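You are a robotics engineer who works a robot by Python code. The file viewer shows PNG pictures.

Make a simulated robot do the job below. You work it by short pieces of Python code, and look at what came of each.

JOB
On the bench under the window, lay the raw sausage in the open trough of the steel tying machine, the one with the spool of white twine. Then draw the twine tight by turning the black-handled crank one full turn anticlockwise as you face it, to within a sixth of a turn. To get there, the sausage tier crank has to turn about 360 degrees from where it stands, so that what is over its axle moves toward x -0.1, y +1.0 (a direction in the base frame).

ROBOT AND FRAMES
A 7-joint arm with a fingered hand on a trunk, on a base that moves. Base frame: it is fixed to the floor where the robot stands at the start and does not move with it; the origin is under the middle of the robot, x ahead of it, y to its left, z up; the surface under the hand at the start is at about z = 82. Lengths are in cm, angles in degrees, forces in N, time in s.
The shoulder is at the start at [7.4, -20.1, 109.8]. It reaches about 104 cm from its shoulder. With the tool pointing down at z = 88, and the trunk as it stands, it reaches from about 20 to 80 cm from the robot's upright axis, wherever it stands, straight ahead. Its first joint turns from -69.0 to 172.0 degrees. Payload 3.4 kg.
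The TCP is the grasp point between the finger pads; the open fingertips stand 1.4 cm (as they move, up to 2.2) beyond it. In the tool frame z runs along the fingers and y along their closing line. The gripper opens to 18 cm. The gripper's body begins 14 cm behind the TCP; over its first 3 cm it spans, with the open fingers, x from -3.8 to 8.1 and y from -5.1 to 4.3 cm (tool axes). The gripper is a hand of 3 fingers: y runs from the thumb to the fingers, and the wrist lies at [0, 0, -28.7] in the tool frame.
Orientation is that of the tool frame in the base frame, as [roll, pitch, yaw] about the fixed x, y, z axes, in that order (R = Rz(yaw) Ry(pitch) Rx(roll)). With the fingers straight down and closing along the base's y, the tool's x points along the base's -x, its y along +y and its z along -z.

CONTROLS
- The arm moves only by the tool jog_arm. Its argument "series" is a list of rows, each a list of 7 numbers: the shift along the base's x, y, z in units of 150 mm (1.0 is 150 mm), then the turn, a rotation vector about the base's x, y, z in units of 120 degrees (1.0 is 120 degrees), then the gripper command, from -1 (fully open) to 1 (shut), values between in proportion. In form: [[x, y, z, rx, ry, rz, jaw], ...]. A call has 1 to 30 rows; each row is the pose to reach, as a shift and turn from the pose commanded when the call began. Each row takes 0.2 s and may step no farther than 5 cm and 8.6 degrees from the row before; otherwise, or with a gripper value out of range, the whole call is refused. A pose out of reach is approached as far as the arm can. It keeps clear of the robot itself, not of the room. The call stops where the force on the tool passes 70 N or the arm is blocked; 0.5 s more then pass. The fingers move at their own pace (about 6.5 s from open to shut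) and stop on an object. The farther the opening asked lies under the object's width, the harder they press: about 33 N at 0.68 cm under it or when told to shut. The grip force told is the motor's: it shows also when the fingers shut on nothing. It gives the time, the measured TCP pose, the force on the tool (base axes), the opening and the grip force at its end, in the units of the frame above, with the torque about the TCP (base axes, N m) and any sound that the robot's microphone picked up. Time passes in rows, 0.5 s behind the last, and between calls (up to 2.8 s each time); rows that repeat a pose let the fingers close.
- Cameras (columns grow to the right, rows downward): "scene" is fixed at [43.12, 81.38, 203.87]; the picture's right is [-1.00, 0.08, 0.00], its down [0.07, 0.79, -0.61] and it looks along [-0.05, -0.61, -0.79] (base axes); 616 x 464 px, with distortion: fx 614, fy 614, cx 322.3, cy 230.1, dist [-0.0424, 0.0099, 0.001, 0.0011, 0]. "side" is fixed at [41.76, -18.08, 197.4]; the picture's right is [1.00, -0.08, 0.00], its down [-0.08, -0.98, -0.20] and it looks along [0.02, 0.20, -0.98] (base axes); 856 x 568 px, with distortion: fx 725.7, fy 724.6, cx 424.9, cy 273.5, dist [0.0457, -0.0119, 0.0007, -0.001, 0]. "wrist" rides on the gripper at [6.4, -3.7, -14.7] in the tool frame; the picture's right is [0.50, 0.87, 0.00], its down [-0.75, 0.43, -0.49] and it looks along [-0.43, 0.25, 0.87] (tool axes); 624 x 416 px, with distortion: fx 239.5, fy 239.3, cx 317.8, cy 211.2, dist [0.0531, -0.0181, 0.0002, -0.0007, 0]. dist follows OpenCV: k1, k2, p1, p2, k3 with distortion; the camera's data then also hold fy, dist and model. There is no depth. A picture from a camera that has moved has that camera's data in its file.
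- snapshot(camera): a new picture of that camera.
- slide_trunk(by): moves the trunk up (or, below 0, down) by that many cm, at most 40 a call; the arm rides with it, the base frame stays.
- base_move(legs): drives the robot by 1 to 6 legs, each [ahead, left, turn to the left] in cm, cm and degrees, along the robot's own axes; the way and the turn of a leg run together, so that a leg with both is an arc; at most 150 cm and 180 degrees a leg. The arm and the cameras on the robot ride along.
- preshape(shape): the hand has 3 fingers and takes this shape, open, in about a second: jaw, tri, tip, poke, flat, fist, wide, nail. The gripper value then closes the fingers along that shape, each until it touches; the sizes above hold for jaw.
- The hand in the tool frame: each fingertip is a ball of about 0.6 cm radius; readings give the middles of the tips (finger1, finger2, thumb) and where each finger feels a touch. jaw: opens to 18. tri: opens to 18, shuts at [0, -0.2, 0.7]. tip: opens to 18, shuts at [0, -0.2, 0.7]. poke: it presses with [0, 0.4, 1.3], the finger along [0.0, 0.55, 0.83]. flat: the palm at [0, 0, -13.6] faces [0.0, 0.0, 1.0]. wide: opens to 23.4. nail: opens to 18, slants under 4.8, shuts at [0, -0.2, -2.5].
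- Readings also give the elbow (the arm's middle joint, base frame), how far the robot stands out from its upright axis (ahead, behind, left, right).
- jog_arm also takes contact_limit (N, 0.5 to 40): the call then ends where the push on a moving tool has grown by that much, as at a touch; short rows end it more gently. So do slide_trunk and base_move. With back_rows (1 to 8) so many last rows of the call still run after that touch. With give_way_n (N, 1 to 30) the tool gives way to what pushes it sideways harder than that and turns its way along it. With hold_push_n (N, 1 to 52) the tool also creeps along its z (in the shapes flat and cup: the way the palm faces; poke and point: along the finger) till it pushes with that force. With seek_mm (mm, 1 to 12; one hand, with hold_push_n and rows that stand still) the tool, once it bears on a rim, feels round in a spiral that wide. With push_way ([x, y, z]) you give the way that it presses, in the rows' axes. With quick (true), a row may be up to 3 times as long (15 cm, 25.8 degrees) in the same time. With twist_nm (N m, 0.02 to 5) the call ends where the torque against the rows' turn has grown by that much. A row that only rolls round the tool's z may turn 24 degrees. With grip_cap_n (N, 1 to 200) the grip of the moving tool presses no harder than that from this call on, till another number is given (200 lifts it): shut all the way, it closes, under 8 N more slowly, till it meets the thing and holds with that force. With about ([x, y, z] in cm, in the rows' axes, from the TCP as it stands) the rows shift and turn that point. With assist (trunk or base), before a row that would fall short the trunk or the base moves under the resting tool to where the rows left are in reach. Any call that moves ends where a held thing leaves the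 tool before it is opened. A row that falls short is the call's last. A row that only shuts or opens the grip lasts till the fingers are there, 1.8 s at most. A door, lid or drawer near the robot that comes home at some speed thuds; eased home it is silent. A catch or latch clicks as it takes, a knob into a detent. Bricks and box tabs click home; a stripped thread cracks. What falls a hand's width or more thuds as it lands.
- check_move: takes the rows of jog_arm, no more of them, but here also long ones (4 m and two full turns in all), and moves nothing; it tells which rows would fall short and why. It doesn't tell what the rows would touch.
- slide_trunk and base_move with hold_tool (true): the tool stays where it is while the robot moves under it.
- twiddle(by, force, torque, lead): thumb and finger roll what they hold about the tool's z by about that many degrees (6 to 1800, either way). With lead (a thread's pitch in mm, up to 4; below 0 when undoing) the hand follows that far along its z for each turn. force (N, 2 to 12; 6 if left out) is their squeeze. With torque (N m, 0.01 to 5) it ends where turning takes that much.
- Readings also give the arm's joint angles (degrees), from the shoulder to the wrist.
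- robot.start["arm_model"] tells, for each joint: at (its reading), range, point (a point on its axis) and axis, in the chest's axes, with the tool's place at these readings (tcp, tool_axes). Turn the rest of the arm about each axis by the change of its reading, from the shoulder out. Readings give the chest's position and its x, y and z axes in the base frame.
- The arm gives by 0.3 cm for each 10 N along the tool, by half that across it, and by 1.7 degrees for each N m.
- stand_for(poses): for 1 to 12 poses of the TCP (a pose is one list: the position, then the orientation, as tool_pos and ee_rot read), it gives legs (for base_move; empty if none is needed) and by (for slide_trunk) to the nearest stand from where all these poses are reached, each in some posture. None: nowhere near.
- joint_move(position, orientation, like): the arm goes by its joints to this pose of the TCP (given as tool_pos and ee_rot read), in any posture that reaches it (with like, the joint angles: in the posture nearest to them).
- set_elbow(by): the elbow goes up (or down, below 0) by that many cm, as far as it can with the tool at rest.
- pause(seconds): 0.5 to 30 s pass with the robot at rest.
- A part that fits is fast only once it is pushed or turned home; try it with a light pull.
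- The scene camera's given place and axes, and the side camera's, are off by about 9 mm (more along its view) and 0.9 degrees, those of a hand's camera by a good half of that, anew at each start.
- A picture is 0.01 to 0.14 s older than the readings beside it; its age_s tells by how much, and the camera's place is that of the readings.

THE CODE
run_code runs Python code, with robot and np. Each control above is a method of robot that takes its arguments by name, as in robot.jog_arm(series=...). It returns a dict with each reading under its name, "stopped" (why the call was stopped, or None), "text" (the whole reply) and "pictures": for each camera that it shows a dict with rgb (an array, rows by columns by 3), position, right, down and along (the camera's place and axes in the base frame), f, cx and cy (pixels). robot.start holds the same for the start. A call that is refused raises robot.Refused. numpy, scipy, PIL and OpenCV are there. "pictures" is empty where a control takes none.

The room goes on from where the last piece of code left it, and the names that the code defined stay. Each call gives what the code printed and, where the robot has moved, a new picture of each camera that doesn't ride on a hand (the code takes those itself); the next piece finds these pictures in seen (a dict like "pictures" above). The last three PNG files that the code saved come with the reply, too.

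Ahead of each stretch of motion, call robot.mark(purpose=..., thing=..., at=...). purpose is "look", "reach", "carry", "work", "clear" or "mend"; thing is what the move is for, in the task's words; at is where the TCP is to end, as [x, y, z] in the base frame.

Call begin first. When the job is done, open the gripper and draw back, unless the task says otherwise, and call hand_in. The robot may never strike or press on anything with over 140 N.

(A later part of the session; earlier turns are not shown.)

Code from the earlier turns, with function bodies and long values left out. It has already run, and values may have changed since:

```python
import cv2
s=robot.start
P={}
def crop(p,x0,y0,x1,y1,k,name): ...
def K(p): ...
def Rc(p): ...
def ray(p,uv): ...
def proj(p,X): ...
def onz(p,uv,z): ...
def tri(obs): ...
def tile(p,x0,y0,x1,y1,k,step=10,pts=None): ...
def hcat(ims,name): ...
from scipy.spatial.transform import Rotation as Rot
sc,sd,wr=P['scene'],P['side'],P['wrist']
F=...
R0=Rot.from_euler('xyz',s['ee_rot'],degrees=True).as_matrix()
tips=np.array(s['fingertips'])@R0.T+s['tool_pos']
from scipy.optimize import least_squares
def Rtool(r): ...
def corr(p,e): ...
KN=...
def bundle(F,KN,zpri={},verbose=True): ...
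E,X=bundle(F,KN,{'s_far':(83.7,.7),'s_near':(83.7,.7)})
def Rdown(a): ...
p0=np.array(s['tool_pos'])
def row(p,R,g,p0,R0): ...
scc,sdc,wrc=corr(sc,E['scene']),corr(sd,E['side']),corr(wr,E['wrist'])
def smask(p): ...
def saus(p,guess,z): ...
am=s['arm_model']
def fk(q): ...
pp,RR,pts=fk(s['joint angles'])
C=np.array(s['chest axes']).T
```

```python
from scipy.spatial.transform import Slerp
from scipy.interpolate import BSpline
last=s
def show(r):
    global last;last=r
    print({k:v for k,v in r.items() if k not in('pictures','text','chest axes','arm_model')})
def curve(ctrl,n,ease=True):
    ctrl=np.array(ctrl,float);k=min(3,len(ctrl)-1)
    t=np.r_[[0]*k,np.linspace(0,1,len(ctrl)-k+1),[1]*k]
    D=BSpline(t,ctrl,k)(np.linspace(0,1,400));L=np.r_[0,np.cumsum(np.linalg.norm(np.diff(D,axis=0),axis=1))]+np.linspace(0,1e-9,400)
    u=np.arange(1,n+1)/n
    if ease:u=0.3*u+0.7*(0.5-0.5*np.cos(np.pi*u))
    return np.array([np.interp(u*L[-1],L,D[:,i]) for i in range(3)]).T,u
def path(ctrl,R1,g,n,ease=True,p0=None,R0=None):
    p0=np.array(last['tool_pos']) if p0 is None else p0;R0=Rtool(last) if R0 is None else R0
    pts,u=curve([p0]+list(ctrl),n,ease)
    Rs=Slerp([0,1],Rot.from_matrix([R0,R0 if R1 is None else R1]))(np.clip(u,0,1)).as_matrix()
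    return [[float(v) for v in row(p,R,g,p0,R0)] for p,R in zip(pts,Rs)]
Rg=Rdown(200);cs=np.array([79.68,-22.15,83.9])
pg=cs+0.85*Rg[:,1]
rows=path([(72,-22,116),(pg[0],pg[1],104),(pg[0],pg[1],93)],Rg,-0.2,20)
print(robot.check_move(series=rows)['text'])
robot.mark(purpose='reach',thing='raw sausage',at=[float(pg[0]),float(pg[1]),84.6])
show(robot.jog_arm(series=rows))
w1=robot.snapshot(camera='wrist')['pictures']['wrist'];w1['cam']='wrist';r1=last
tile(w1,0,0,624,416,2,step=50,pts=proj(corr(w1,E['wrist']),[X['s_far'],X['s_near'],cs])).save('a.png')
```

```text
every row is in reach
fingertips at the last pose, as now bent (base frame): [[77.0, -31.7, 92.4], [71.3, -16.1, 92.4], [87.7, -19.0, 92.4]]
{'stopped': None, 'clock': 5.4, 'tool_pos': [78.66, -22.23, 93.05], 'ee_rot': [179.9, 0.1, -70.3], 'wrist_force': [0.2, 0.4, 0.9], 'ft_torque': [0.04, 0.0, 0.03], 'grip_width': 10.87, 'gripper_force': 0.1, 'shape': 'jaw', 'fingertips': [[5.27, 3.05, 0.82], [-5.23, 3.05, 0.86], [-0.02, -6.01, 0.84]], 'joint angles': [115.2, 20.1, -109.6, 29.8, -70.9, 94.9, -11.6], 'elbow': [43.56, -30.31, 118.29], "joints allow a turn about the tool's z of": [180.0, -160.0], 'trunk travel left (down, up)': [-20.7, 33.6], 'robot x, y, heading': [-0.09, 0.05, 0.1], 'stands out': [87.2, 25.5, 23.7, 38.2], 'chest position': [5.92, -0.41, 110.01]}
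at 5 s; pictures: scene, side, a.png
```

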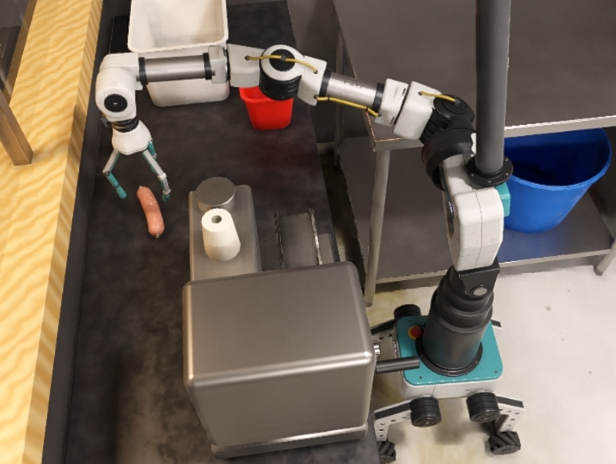

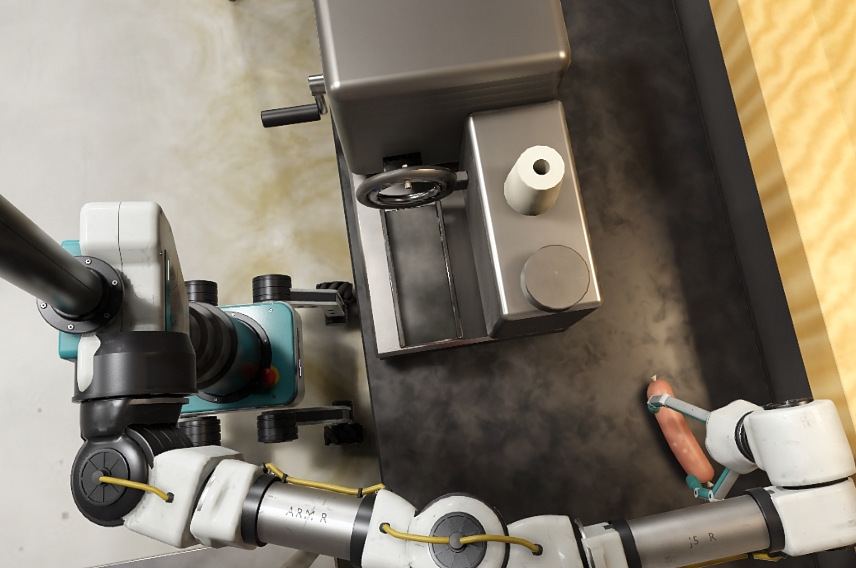

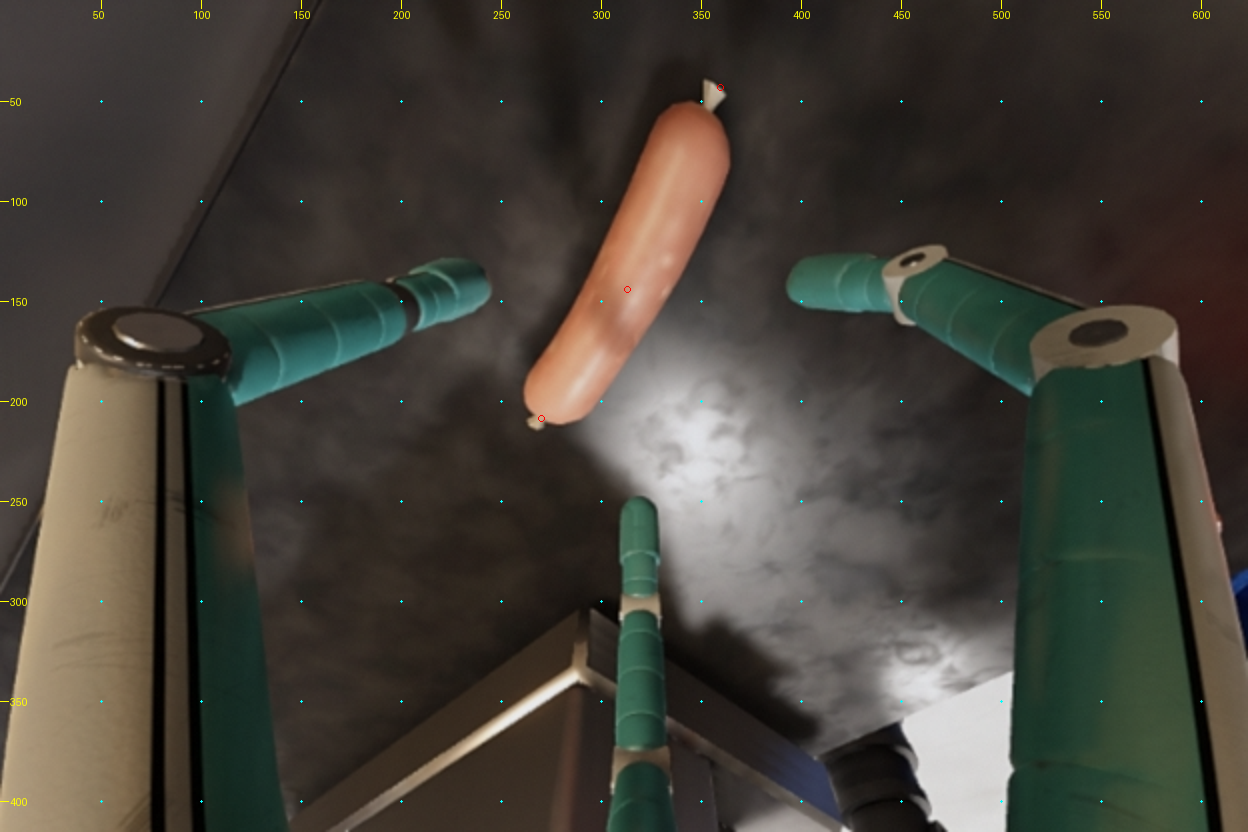

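```python
F['s_far'].append((w1,(267.3,210.5)));F['s_near'].append((w1,(355.7,45.5)))
t1=np.array(r1['fingertips'])@Rtool(r1).T+r1['tool_pos']
KN+=[(w1,t1[0],(403,141),3),(w1,t1[1],(318.7,255),2),(w1,t1[2],(234,142),3)]
E,X=bundle(F,KN,{'s_far':(83.9,.7),'s_near':(83.9,.7)})
zc=(X['s_far'][2]+X['s_near'][2])/2
for p in(sd,w1): saus(corr(p,E[p['cam']]),(79.6,-22,zc),zc)
print(r1['text'])
```

```text
scene [ 0.15 -0.23 -0.13 -0.28  0.42  0.45]
side [0.01 0.14 0.35 0.07 0.13 0.32]
wrist [-0.11  0.34  0.96  0.19  0.07 -0.22]
s_far [ 77.31 -13.55  83.77] [0.09 0.1  0.22] [[-0.4, -0.4], [0.3, -0.1], [0.8, -0.4], [0.2, -0.0]]
s_near [ 83.16 -29.79  84.15] [0.09 0.11 0.32] [[-0.2, 0.3], [-0.2, 0.2], [0.0, 0.4], [0.0, 0.0]]
trL [39.29 -7.61 97.93] [0.12 0.13 0.3 ] [[0.2, 0.2], [-0.3, 0.6], [0.2, 0.7]]
trR [47.31 -6.82 98.21] [0.12 0.12 0.29] [[-0.3, -0.3], [0.1, -0.7], [-0.3, -0.7]]
spool [ 57.18   9.95 117.41] [0.12 0.15 0.17] [[0.2, -0.1], [0.0, -0.2], [-0.1, -0.0]]
disc [ 58.54  -2.02 111.76] [0.12 0.12 0.2 ] [[-0.0, 0.1], [-0.7, -0.3], [-0.8, 0.4]]
hend [20.31 29.16 93.18] [0.25 0.28 0.46] [[0.4, -0.1], [0.3, -0.0]]
hub [ 28.85  29.89 101.58] [0.21 0.25 0.38] [[-0.1, 0.0], [-0.1, 0.0]]
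[[-0.3, -0.4], [0.6, 0.2], [-0.1, 0.5], [2.4, 1.9], [-0.4, -0.6], [-4.0, -1.7], [-1.3, 0.6], [-0.5, -0.6], [4.1, -0.9], [1.4, 0.9], [0.1, -0.7]]
c [ 79.8  -21.89] ang 110.2 len -8.3 8.3
[(-6, np.float64(0.15), np.float64(3.95)), (-3, np.float64(-0.14), np.float64(4.12)), (0, np.float64(-0.2), np.float64(4.08)), (3, np.float64(-0.11), np.float64(4.03)), (6, np.float64(0.18), np.float64(4.26))]
c [ 80.25 -23.21] ang 109.6 len -6.7 9.7
[(-6, np.float64(0.19), np.float64(3.38)), (-3, np.float64(-0.08), np.float64(3.87)), (0, np.float64(-0.28), np.float64(3.87)), (3, np.float64(-0.25), np.float64(3.78)), (6, np.float64(-0.02), np.float64(3.88))]
clock: 5.4
tool_pos: [78.66, -22.23, 93.05]
ee_rot: [179.9, 0.1, -70.3]
wrist_force: [0.2, 0.4, 0.9]
ft_torque: [0.04, 0.0, 0.03]
grip_width: 10.87
gripper_force: 0.1
shape: jaw
fingertips: [[5.27, 3.05, 0.82], [-5.23, 3.05, 0.86], [-0.02, -6.01, 0.84]]
joint angles: [115.2, 20.1, -109.6, 29.8, -70.9, 94.9, -11.6]
elbow: [43.56, -30.31, 118.29]
joints allow a turn about the tool's z of: [180.0, -160.0]
trunk travel left (down, up): [-20.7, 33.6]
robot x, y, heading: [-0.09, 0.05, 0.1]
stands out: [87.2, 25.5, 23.7, 38.2]
chest position: [5.92, -0.41, 110.01]
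chest axes: [[0.9825, 0.0007, -0.1863], [0.0, 1.0, 0.0037], [0.1863, -0.0037, 0.9825]]
at 5 s; pictures: none, as the robot has not moved
```

```python
pc=np.array([pg[0],pg[1],93.]);
cs=np.array([79.62,-21.95,83.95]);pg=cs+0.8*Rg[:,1];pg[2]=84.15
rows=path([pg],Rg,-0.2,7)
rows+=[rows[-1][:6]+[1.0]]*3
robot.mark(purpose='reach',thing='raw sausage',at=[float(v) for v in pg])
show(robot.jog_arm(series=rows,grip_cap_n=8))
w2=robot.snapshot(camera='wrist')['pictures']['wrist'];w2['cam']='wrist';r2=last
tile(w2,0,0,624,416,2,step=50).save('a.png')
```

```text
{'stopped': None, 'clock': 10.3, 'tool_pos': [78.77, -22.26, 84.27], 'ee_rot': [-179.8, 0.1, -69.9], 'wrist_force': [0.3, 0.5, -0.9], 'mean force': [-0.16, 0.31, 0.0], 'ft_torque': [0.02, 0.03, -0.02], 'grip_width': 4.56, 'gripper_force': 8.5, 'shape': 'jaw', 'fingertips': [[2.01, 1.47, 0.61], [-2.04, 1.43, 0.64], [0.0, -2.88, 0.67]], 'touch': [[2.07, 1.06, 0.51], [-2.02, 1.12, 0.44], [0.05, -2.66, 0.37]], 'joint angles': [108.9, 22.2, -109.4, 34.6, -72.5, 87.1, -9.6], 'elbow': [43.8, -31.7, 114.05], "joints allow a turn about the tool's z of": [180.0, -160.0], 'trunk travel left (down, up)': [-20.7, 33.6], 'robot x, y, heading': [-0.09, 0.05, 0.1], 'stands out': [86.7, 25.5, 23.7, 39.5], 'chest position': [5.95, -0.43, 110.01]}
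at 10 s; pictures: scene, side, a.png
```

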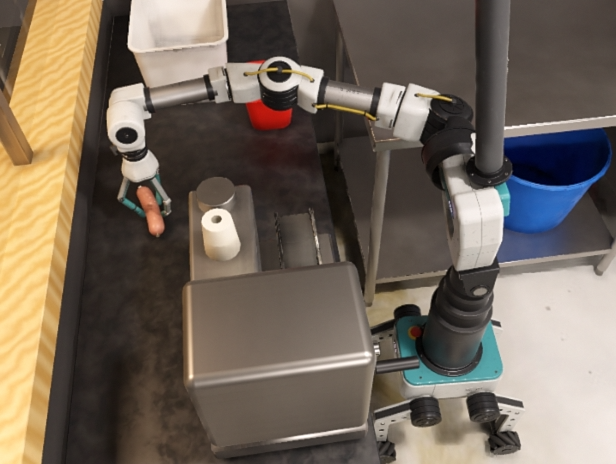

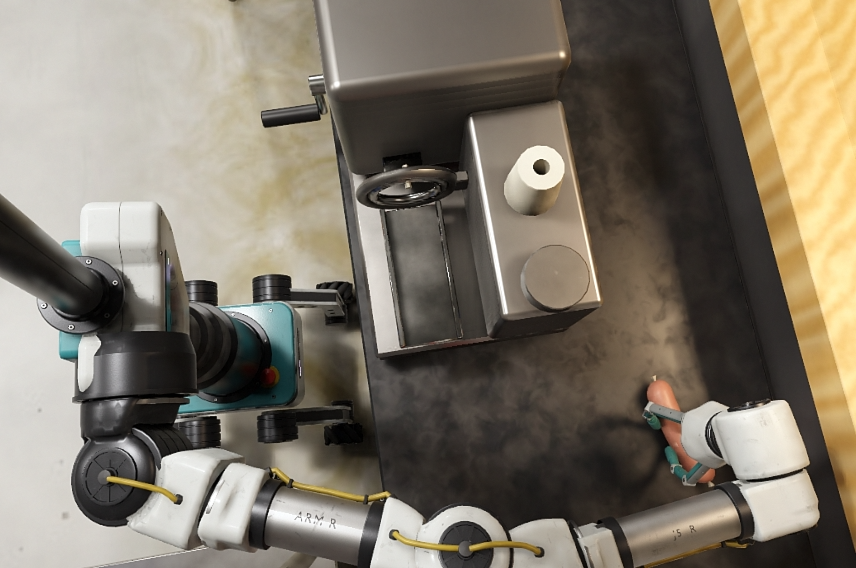

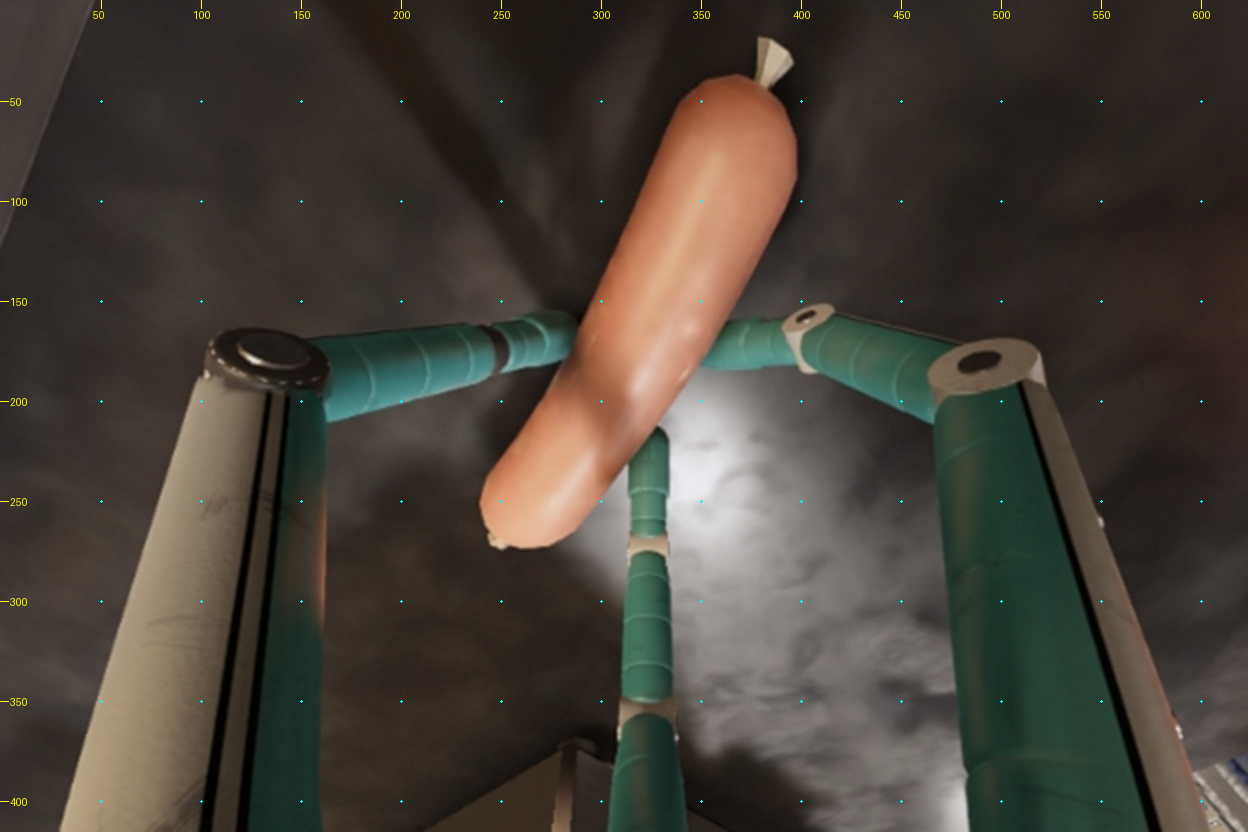

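```python
def intool(p,r,uv,axis,val):
    o,d=ray(corr(p,E['wrist']),uv);R=Rtool(r);o=R.T@(o-r['tool_pos']);d=R.T@d
    return (o+d*(val-o[axis])/d[axis]).round(2)
print('knuckle now',intool(w2,r2,(135,177),0,0.9),intool(w2,r2,(102,177),0,0.9),'2nd',intool(w2,r2,(246,172),0,0))
print('knuckle 10.8',intool(w1,r1,(78,170),0,0.9),intool(w1,r1,(37,170),0,0.9),'2nd',intool(w1,r1,(203,150),0,0))
for z in(0.3,-0.3,-0.7,-1.2):
    a,b=intool(w2,r2,(385.5,29),2,z),intool(w2,r2,(247.5,270),2,z);print(z,a,b,np.linalg.norm(a-b))
print(np.linalg.norm(X['s_far']-X['s_near']))
Rp=Rdown(184.5)
rows=path([(78.5,-22.3,95),(64,-23,104),(41,-22,106),(40.6,-6,106),(41.2,1.9,106),(41.3,2,102.5)],Rp,1,30)
print(robot.check_move(series=rows)['text'])
print((np.array(rows)[:,:3]*15+last['tool_pos']).round(1))
```

```text
knuckle now [ 0.9  -6.54 -7.83] [ 0.9  -6.95 -8.35] 2nd [ 0.   -4.52 -2.62]
knuckle 10.8 [ 0.9  -7.39 -8.32] [ 0.9  -7.77 -8.85] 2nd [ 0.   -6.62 -2.27]
0.3 [ 8.51 -1.62  0.3 ] [-9.02 -1.65  0.3 ] 17.530025670260727
-0.3 [ 8.38 -1.71 -0.3 ] [-8.41 -1.73 -0.3 ] 16.79001191184807
-0.7 [ 8.3  -1.76 -0.7 ] [-8.   -1.79 -0.7 ] 16.300027607338585
-1.2 [ 8.19 -1.83 -1.2 ] [-7.5  -1.85 -1.2 ] 15.690012746967415
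17.27179656299895
every row is in reach
fingertips at the last pose, as now bent (base frame): [[40.1, -0.2, 101.8], [39.8, 3.9, 101.8], [44.3, 2.3, 101.7]]
[[ 78.7 -22.3  85.1]
 [ 78.6 -22.3  86.2]
 [ 78.4 -22.3  87.5]
 [ 78.1 -22.3  89.1]
 [ 77.5 -22.3  90.8]
 [ 76.6 -22.4  92.7]
 [ 75.4 -22.4  94.6]
 [ 73.7 -22.5  96.5]
 [ 71.7 -22.5  98.2]
 [ 69.3 -22.6  99.7]
 [ 66.6 -22.6 101. ]
 [ 63.7 -22.7 102.1]
 [ 60.7 -22.6 103. ]
 [ 57.6 -22.5 103.8]
 [ 54.4 -22.3 104.5]
 [ 51.3 -21.9 105. ]
 [ 48.2 -21.1 105.3]
 [ 45.3 -19.9 105.6]
 [ 43.1 -17.8 105.8]
 [ 41.7 -15.2 105.9]
 [ 41.1 -12.5 106. ]
 [ 40.8  -9.8 106. ]
 [ 40.8  -7.3 106. ]
 [ 40.9  -5.  106. ]
 [ 40.9  -2.9 105.9]
 [ 41.   -1.1 105.7]
 [ 41.1   0.4 105.2]
 [ 41.2   1.4 104.3]
 [ 41.3   1.9 103.3]
 [ 41.3   2.  102.5]]
at 10 s; pictures: scene, side
```

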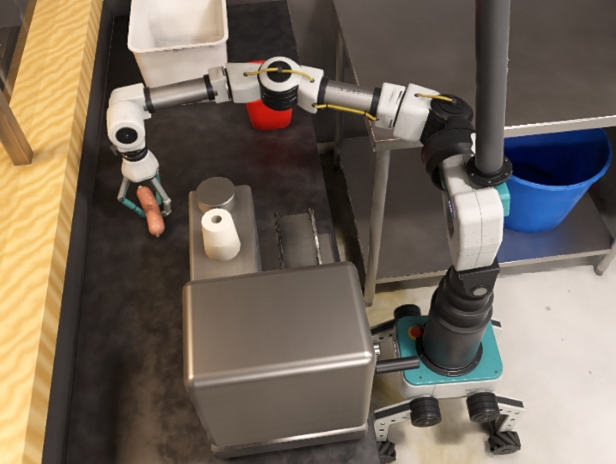

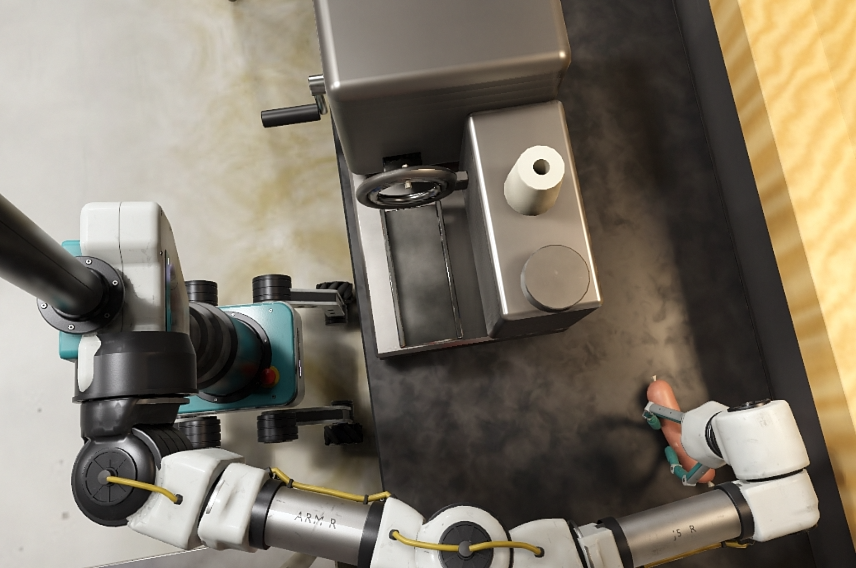

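```python
rows=path([(78.5,-22.3,94),(64,-23,102),(41,-22,104),(40.8,-7,104),(41.4,0.3,104),(41.4,1.0,101.8)],Rp,1,30,p0=pg,R0=Rg)
robot.mark(purpose='carry',thing='raw sausage',at=[41.5,2.0,99.0])
show(robot.jog_arm(series=rows))
pc=np.array([41.4,1.0,101.8])
w3=robot.snapshot(camera='wrist')['pictures']['wrist'];w3['cam']='wrist';r3=last
tile(w3,0,0,624,416,2,step=50,pts=proj(corr(w3,E['wrist']),[X['trL'],X['trR'],(37.75,11.9,98),(45.75,12.5,98)])).save('a.png')
```

```text
{'stopped': None, 'clock': 17.4, 'tool_pos': [41.36, 0.91, 101.88], 'ee_rot': [180.0, 0.1, -85.5], 'wrist_force': [-0.2, -0.1, -1.9], 'ft_torque': [-0.01, 0.02, 0.04], 'grip_width': 4.56, 'gripper_force': 8.0, 'shape': 'jaw', 'fingertips': [[1.99, 1.5, 0.62], [-1.85, 1.48, 0.62], [0.0, -2.88, 0.67]], 'touch': [[1.94, 1.12, 0.54], [-1.9, 1.16, 0.41], [0.03, -2.64, 0.29]], 'joint angles': [140.6, 25.8, -104.8, 107.1, -54.8, 84.4, 70.2], 'elbow': [35.22, -33.86, 132.46], "joints allow a turn about the tool's z of": [120.0, -250.0], 'trunk travel left (down, up)': [-20.7, 33.6], 'robot x, y, heading': [-0.09, 0.05, 0.1], 'stands out': [52.4, 25.5, 23.7, 41.5], 'chest position': [5.96, -0.25, 110.19]}
at 17 s; pictures: scene, side, a.png
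```

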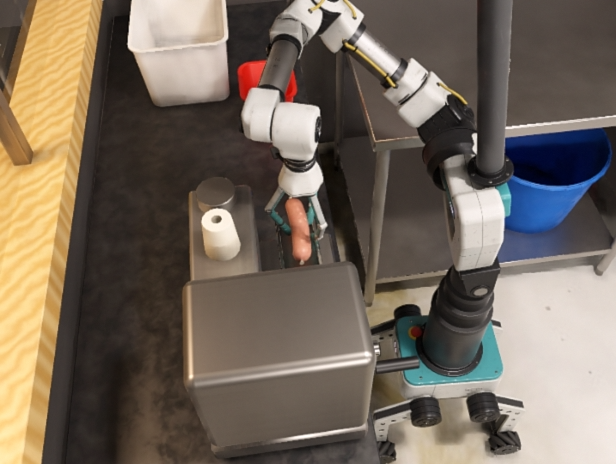

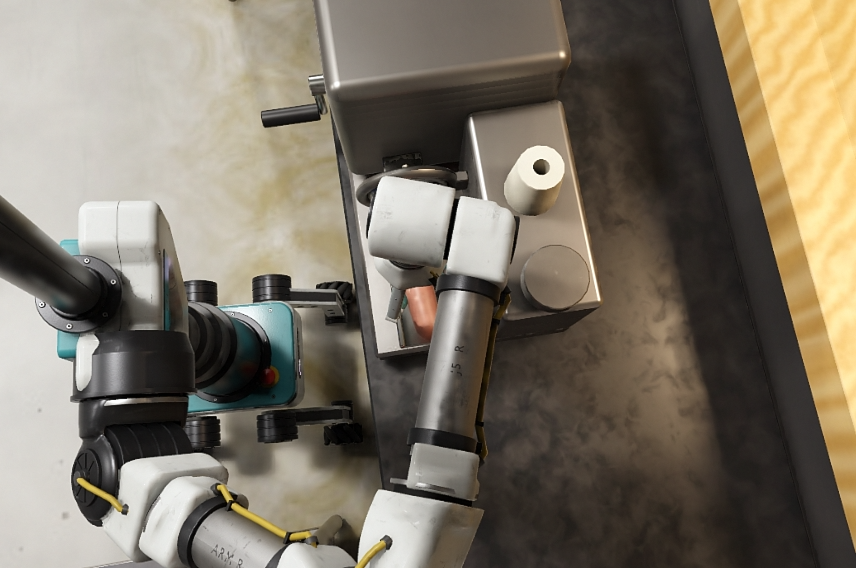

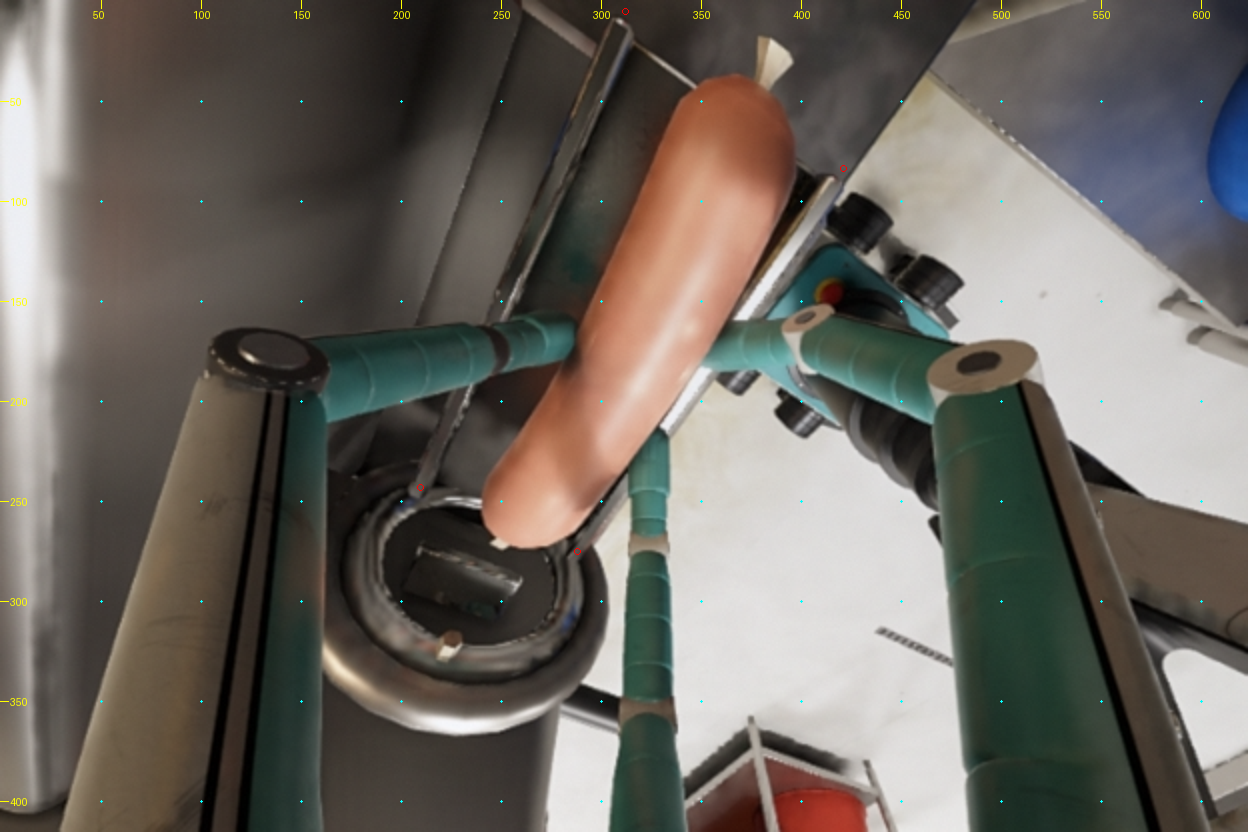

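```python
F['trR'].append((w3,(311,11)));F['trL'].append((w3,(416,89)))
F['trFR']=[(w3,(208,246)),(sd,(437.5,200))]
F['pin']=[(w3,(225,318)),(sd,(408,187))]
E,X=bundle(F,KN,{'s_far':(83.9,.7),'s_near':(83.9,.7),'trFR':(97.9,.2)})
w3c=corr(w3,E['wrist']);scc,sdc,wrc=corr(sc,E['scene']),corr(sd,E['side']),corr(wr,E['wrist'])
for z in(96,96.5,97): print(z,onz(w3c,(332,31),z).round(2),onz(scc,(293,214),z).round(2),onz(sdc,(431,341.5),z).round(2),'far',onz(w3c,(228,243),z).round(2),onz(sdc,(410,208),z).round(2))
hcat([tile(w3,280,0,440,120,4),tile(w3,160,210,320,380,5)],'a.png')
```

```text
scene [-0.   -0.18 -0.52 -0.22  0.34  0.29]
side [-0.03  0.08  0.09  0.01  0.11  0.08]
wrist [-0.08  0.35  0.81  0.18  0.06 -0.3 ]
s_far [ 77.32 -13.54  83.76] [0.09 0.1  0.2 ] [[-0.2, -0.6], [0.2, -0.2], [0.8, -0.4], [0.1, -0.1]]
s_near [ 83.18 -29.89  84.05] [0.08 0.1  0.27] [[-0.1, 0.2], [-0.1, 0.4], [-0.1, 0.2], [-0.1, 0.1]]
trL [39.23 -7.38 97.68] [0.09 0.07 0.26] [[0.4, 1.0], [-0.5, 0.3], [0.4, 1.2], [0.2, -0.3]]
trR [47.27 -6.69 98.09] [0.08 0.07 0.26] [[-0.1, -0.2], [-0.2, -0.5], [-0.1, -0.7], [-0.1, -0.1]]
spool [ 57.24  10.09 117.45] [0.11 0.13 0.17] [[0.2, -0.2], [-0.2, -0.3], [-0.4, 0.1]]
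disc [ 58.59  -1.93 111.75] [0.11 0.11 0.19] [[-0.1, 0.1], [-0.8, -0.3], [-0.9, 0.5]]
hend [20.37 29.51 93.23] [0.19 0.21 0.45] [[0.4, -0.1], [0.3, -0.0]]
hub [ 28.93  30.2  101.63] [0.16 0.2  0.38] [[-0.2, 0.0], [-0.1, 0.0]]
trFR [45.81 13.08 97.85] [0.09 0.17 0.17] [[-0.0, 0.2], [0.1, 0.2]]
pin [ 41.82  13.45 103.62] [0.1  0.2  0.19] [[0.3, 0.1], [0.6, -0.2]]
[[-0.6, -0.7], [0.6, 0.1], [-0.5, 0.3], [3.0, 3.0], [0.5, -0.3], [-6.1, -0.9], [-1.5, -0.0], [0.5, 0.5], [2.7, -0.5], [1.1, 0.5], [0.5, -0.0]]
96 [45.79 -6.9  96.  ] [43.22 -7.61 96.  ] [43.3  -6.85 96.  ] far [44.34 13.34 96.  ] [41.8  12.78 96.  ]
96.5 [45.77 -6.84 96.5 ] [43.22 -7.2  96.5 ] [43.3  -6.91 96.5 ] far [44.37 12.9  96.5 ] [41.79 12.63 96.5 ]
97 [45.76 -6.78 97.  ] [43.22 -6.79 97.  ] [43.29 -6.96 97.  ] far [44.39 12.46 97.  ] [41.79 12.48 97.  ]
at 17 s; pictures: a.png
```

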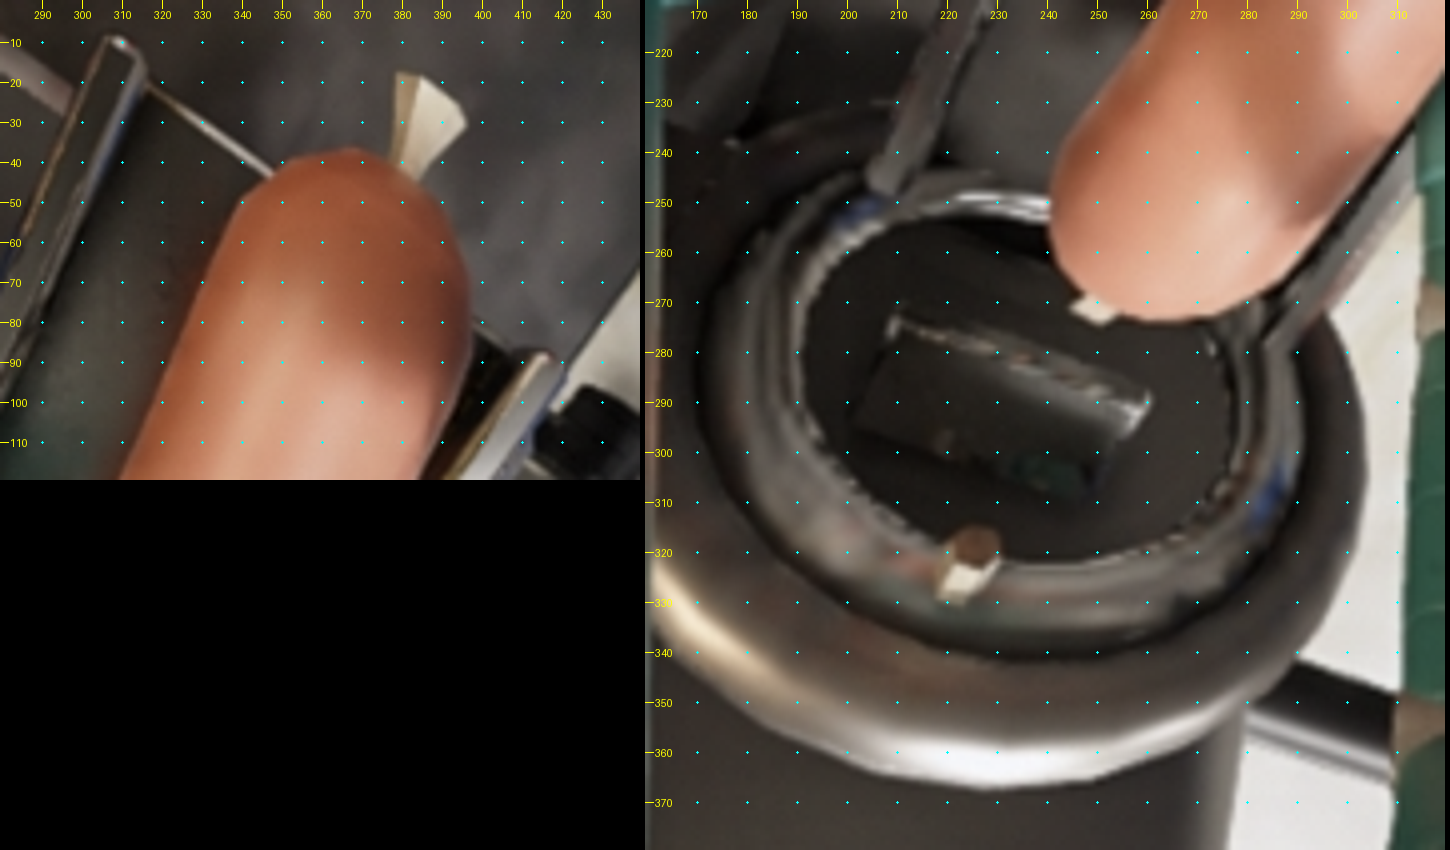

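```python
rows=path([(41.4,2.55,101.2),(41.4,2.55,100),(41.4,2.55,98.4)],Rp,1,12,p0=pc,R0=Rp)
robot.mark(purpose='carry',thing='raw sausage',at=[41.4,2.55,99.0])
show(robot.jog_arm(series=rows,contact_limit=2.5))
w4=robot.snapshot(camera='wrist')['pictures']['wrist'];w4['cam']='wrist';r4=last
tile(w4,0,0,624,416,2,step=50).save('a.png')
```

```text
{'stopped': "stopped in row 12: the force on the tool changed by as much as was asked; the commanded pose now lies on the row's line, as far along as the tool got", 'clock': 20.2, 'tool_pos': [41.46, 2.5, 98.96], 'ee_rot': [180.0, 0.1, -85.5], 'wrist_force': [1.1, -1.1, -2.1], 'ft_torque': [0.02, 0.01, 0.0], 'grip_width': 4.5, 'gripper_force': 8.1, 'shape': 'jaw', 'fingertips': [[2.02, 1.48, 0.49], [-1.87, 1.55, 0.49], [0.0, -2.88, 0.67]], 'touch': [[2.02, 1.13, 0.43], [-1.9, 1.08, 0.34], [0.08, -2.61, 0.5]], 'joint angles': [138.3, 23.4, -105.6, 107.8, -56.9, 81.3, 72.4], 'elbow': [36.54, -32.8, 131.46], "joints allow a turn about the tool's z of": [130.0, -250.0], 'trunk travel left (down, up)': [-20.7, 33.6], 'robot x, y, heading': [-0.09, 0.05, 0.1], 'stands out': [52.4, 25.5, 23.7, 40.0], 'chest position': [5.95, -0.23, 110.19], 'stopped in row 12': "the force on the tool changed by as much as was asked; the commanded pose now lies on the row's line, as far along as the tool got"}
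at 20 s; pictures: scene, side, a.png
```

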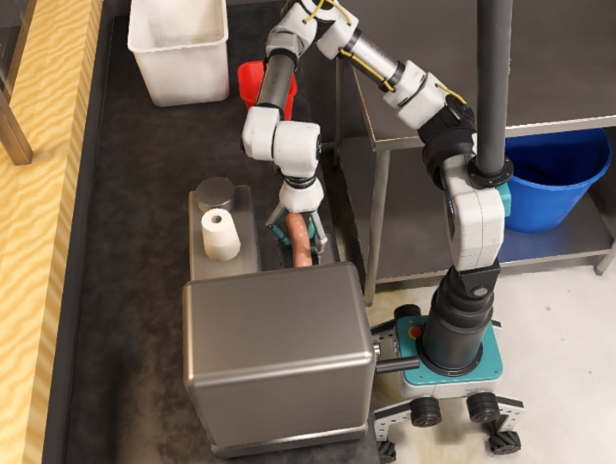

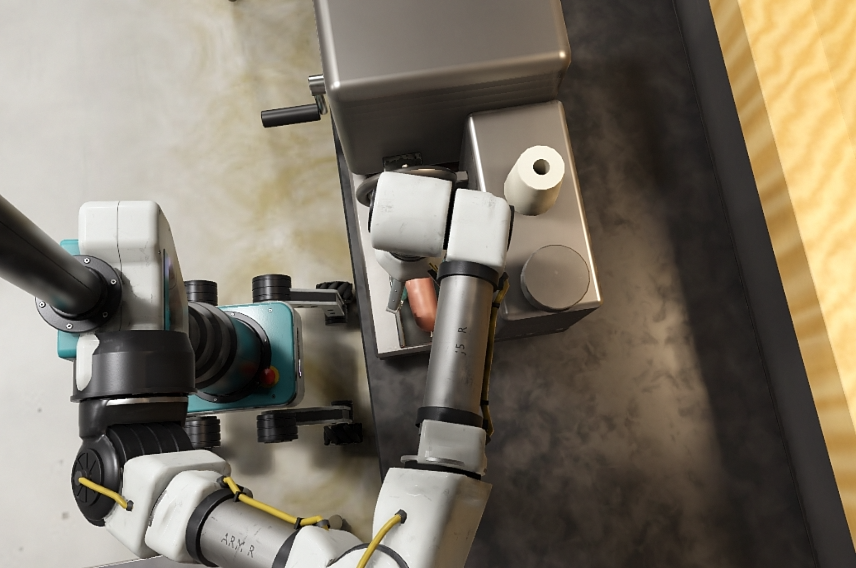

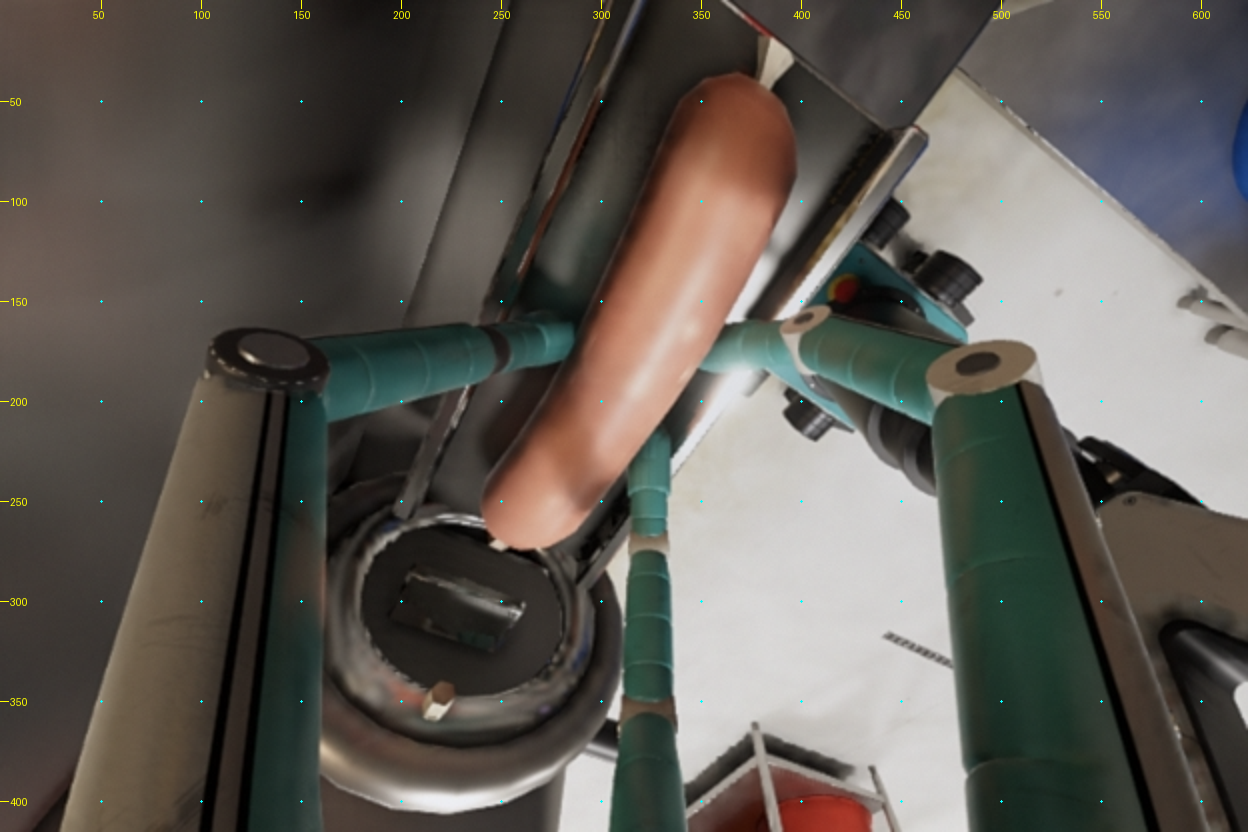

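```python
ang=np.radians(4.3);av=np.array([np.cos(ang),np.sin(ang),0]);lv=np.array([-av[1],av[0],0]);uz=np.array([0,0,1.])
hub=X['hub'].copy();rad=8.4
def Rcr(phi):
    y=np.cos(np.radians(phi))*uz+np.sin(np.radians(phi))*lv
    return np.c_[np.cross(y,av),y,av]
def circ(th,back=5.0): return hub-back*av+rad*(-np.cos(np.radians(th))*uz-np.sin(np.radians(th))*lv)
Cx=np.array(last['chest axes']).T;cp=np.array(last['chest position']);rng=np.array(am['range'])
def fkw(q):
    p,R,pts=fk(q);return Cx@p+cp,Cx@R,pts@Cx.T+cp
def ik(q0,p,R):
    def res(q):
        a,B,_=fkw(q);return np.r_[(a-p),Rot.from_matrix(B@R.T).as_rotvec(degrees=True)*.5,(q-q0)*0.02]
    o=least_squares(res,np.clip(q0,rng[:,0]+.1,rng[:,1]-.1),bounds=(rng[:,0],rng[:,1]),max_nfev=15);return o.x,np.linalg.norm(o.fun[:6])
pn=np.array(last['tool_pos']);Rn=Rtool(last)
for bx,by in[(-42,20),(-48,28),(-52,35)]:
  for phi in(180,120):
    b=np.array([bx,by,0]);R1=Rcr(phi)
    poses=[((41,2,109),Rp),(circ(0,13)-b,R1)]+[(circ(t)-b,R1) for t in range(0,361,30)]
    print(bx,by,phi,robot.check_move(series=[row(p,R,0,pn,Rn) for p,R in poses])['text'].split('\n')[0])
    q=np.array(last['joint angles']);Q=[]
    sl=Slerp([0,1],Rot.from_matrix([Rp,R1]))
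    for u in np.linspace(0,1,8): q,e=ik(q,np.array(poses[0][0])*(1-u)+u*poses[1][0],sl(u).as_matrix())
    for p,R in poses[2:]: q,e=ik(q,p,R);Q.append(q)
    print('   ',np.min(Q,0).round(),np.max(Q,0).round(),fkw(q)[2][3].round())
fl=[(x,y,0) for x in range(-90,31,10) for y in range(-30,81,10) if x in(-90,-80,30) or y in(-30,70,80)]
tile(sd,0,0,856,568,1.3,step=100,pts=proj(sdc,fl)).save('a.png')
tile(sc,0,0,616,464,1.5,step=100,pts=proj(scc,fl)).save('b.png')
tile(w3,0,0,624,416,2,step=100,pts=proj(w3c,fl)).save('c.png')
```

```text
-42 20 180 every row is in reach
    [ 131.  -23. -138.  105. -154.   83.  137.] [ 153.   -3. -123.  126. -137.   97.  152.] [ 39.  -5. 127.]
-42 20 120 would fall short: row 2, 3, 4, 5, 6, 13, 14, 15 (row 2: joint 5, 6, 7 at its end (1 is at the shoulder); short by 2.1 cm and 9.0 degrees; another posture of the arm reaches the last pose; with assist the robot looks for a place from which the rows are in reach)
    [ 113.   -4. -111.  109. -164.   97.  168.] [ 127.   20. -101.  129. -157.  104.  172.] [ 45. -20. 117.]
-48 28 180 every row is in reach
    [ 128.  -15. -147.  109. -164.   74.  142.] [ 154.    5. -133.  125. -145.   92.  155.] [ 40. -11. 128.]
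-48 28 120 would fall short: row 2, 3, 4, 5, 6, 7, 12, 13, 14, 15 (row 2: joint 5, 7 at its end (1 is at the shoulder); short by 3.4 cm and 13.0 degrees; another posture of the arm reaches the last pose; with assist the robot looks for a place from which the rows are in reach)
    [ 117.    8. -118.  111. -164.   81.  171.] [ 132.   31. -109.  125. -160.   93.  172.] [ 44. -28. 120.]
-52 35 180 would fall short: row 2, 3, 4, 5, 6, 7, 15 (row 2: joint 3, 5 at its end (1 is at the shoulder); short by 0.5 cm and 1.0 degrees; another posture of the arm reaches the last pose; with assist the robot looks for a place from which the rows are in reach)
    [ 132.   -4. -147.  111. -164.   69.  141.] [ 153.   16. -138.  121. -154.   85.  151.] [ 42. -18. 128.]
-52 35 120 would fall short: row 2, 3, 4, 5, 6, 7, 8, 12, 13, 14, 15 (row 2: joint 5, 7 at its end (1 is at the shoulder); short by 4.9 cm and 16.0 degrees; another posture of the arm reaches the last pose; with assist the robot looks for a place from which the rows are in reach)
    [ 120.   17. -125.  112. -164.   68.  172.] [ 137.   38. -114.  121. -164.   84.  172.] [ 42. -33. 121.]
at 20 s; pictures: scene, side, a.png, b.png, c.png
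```

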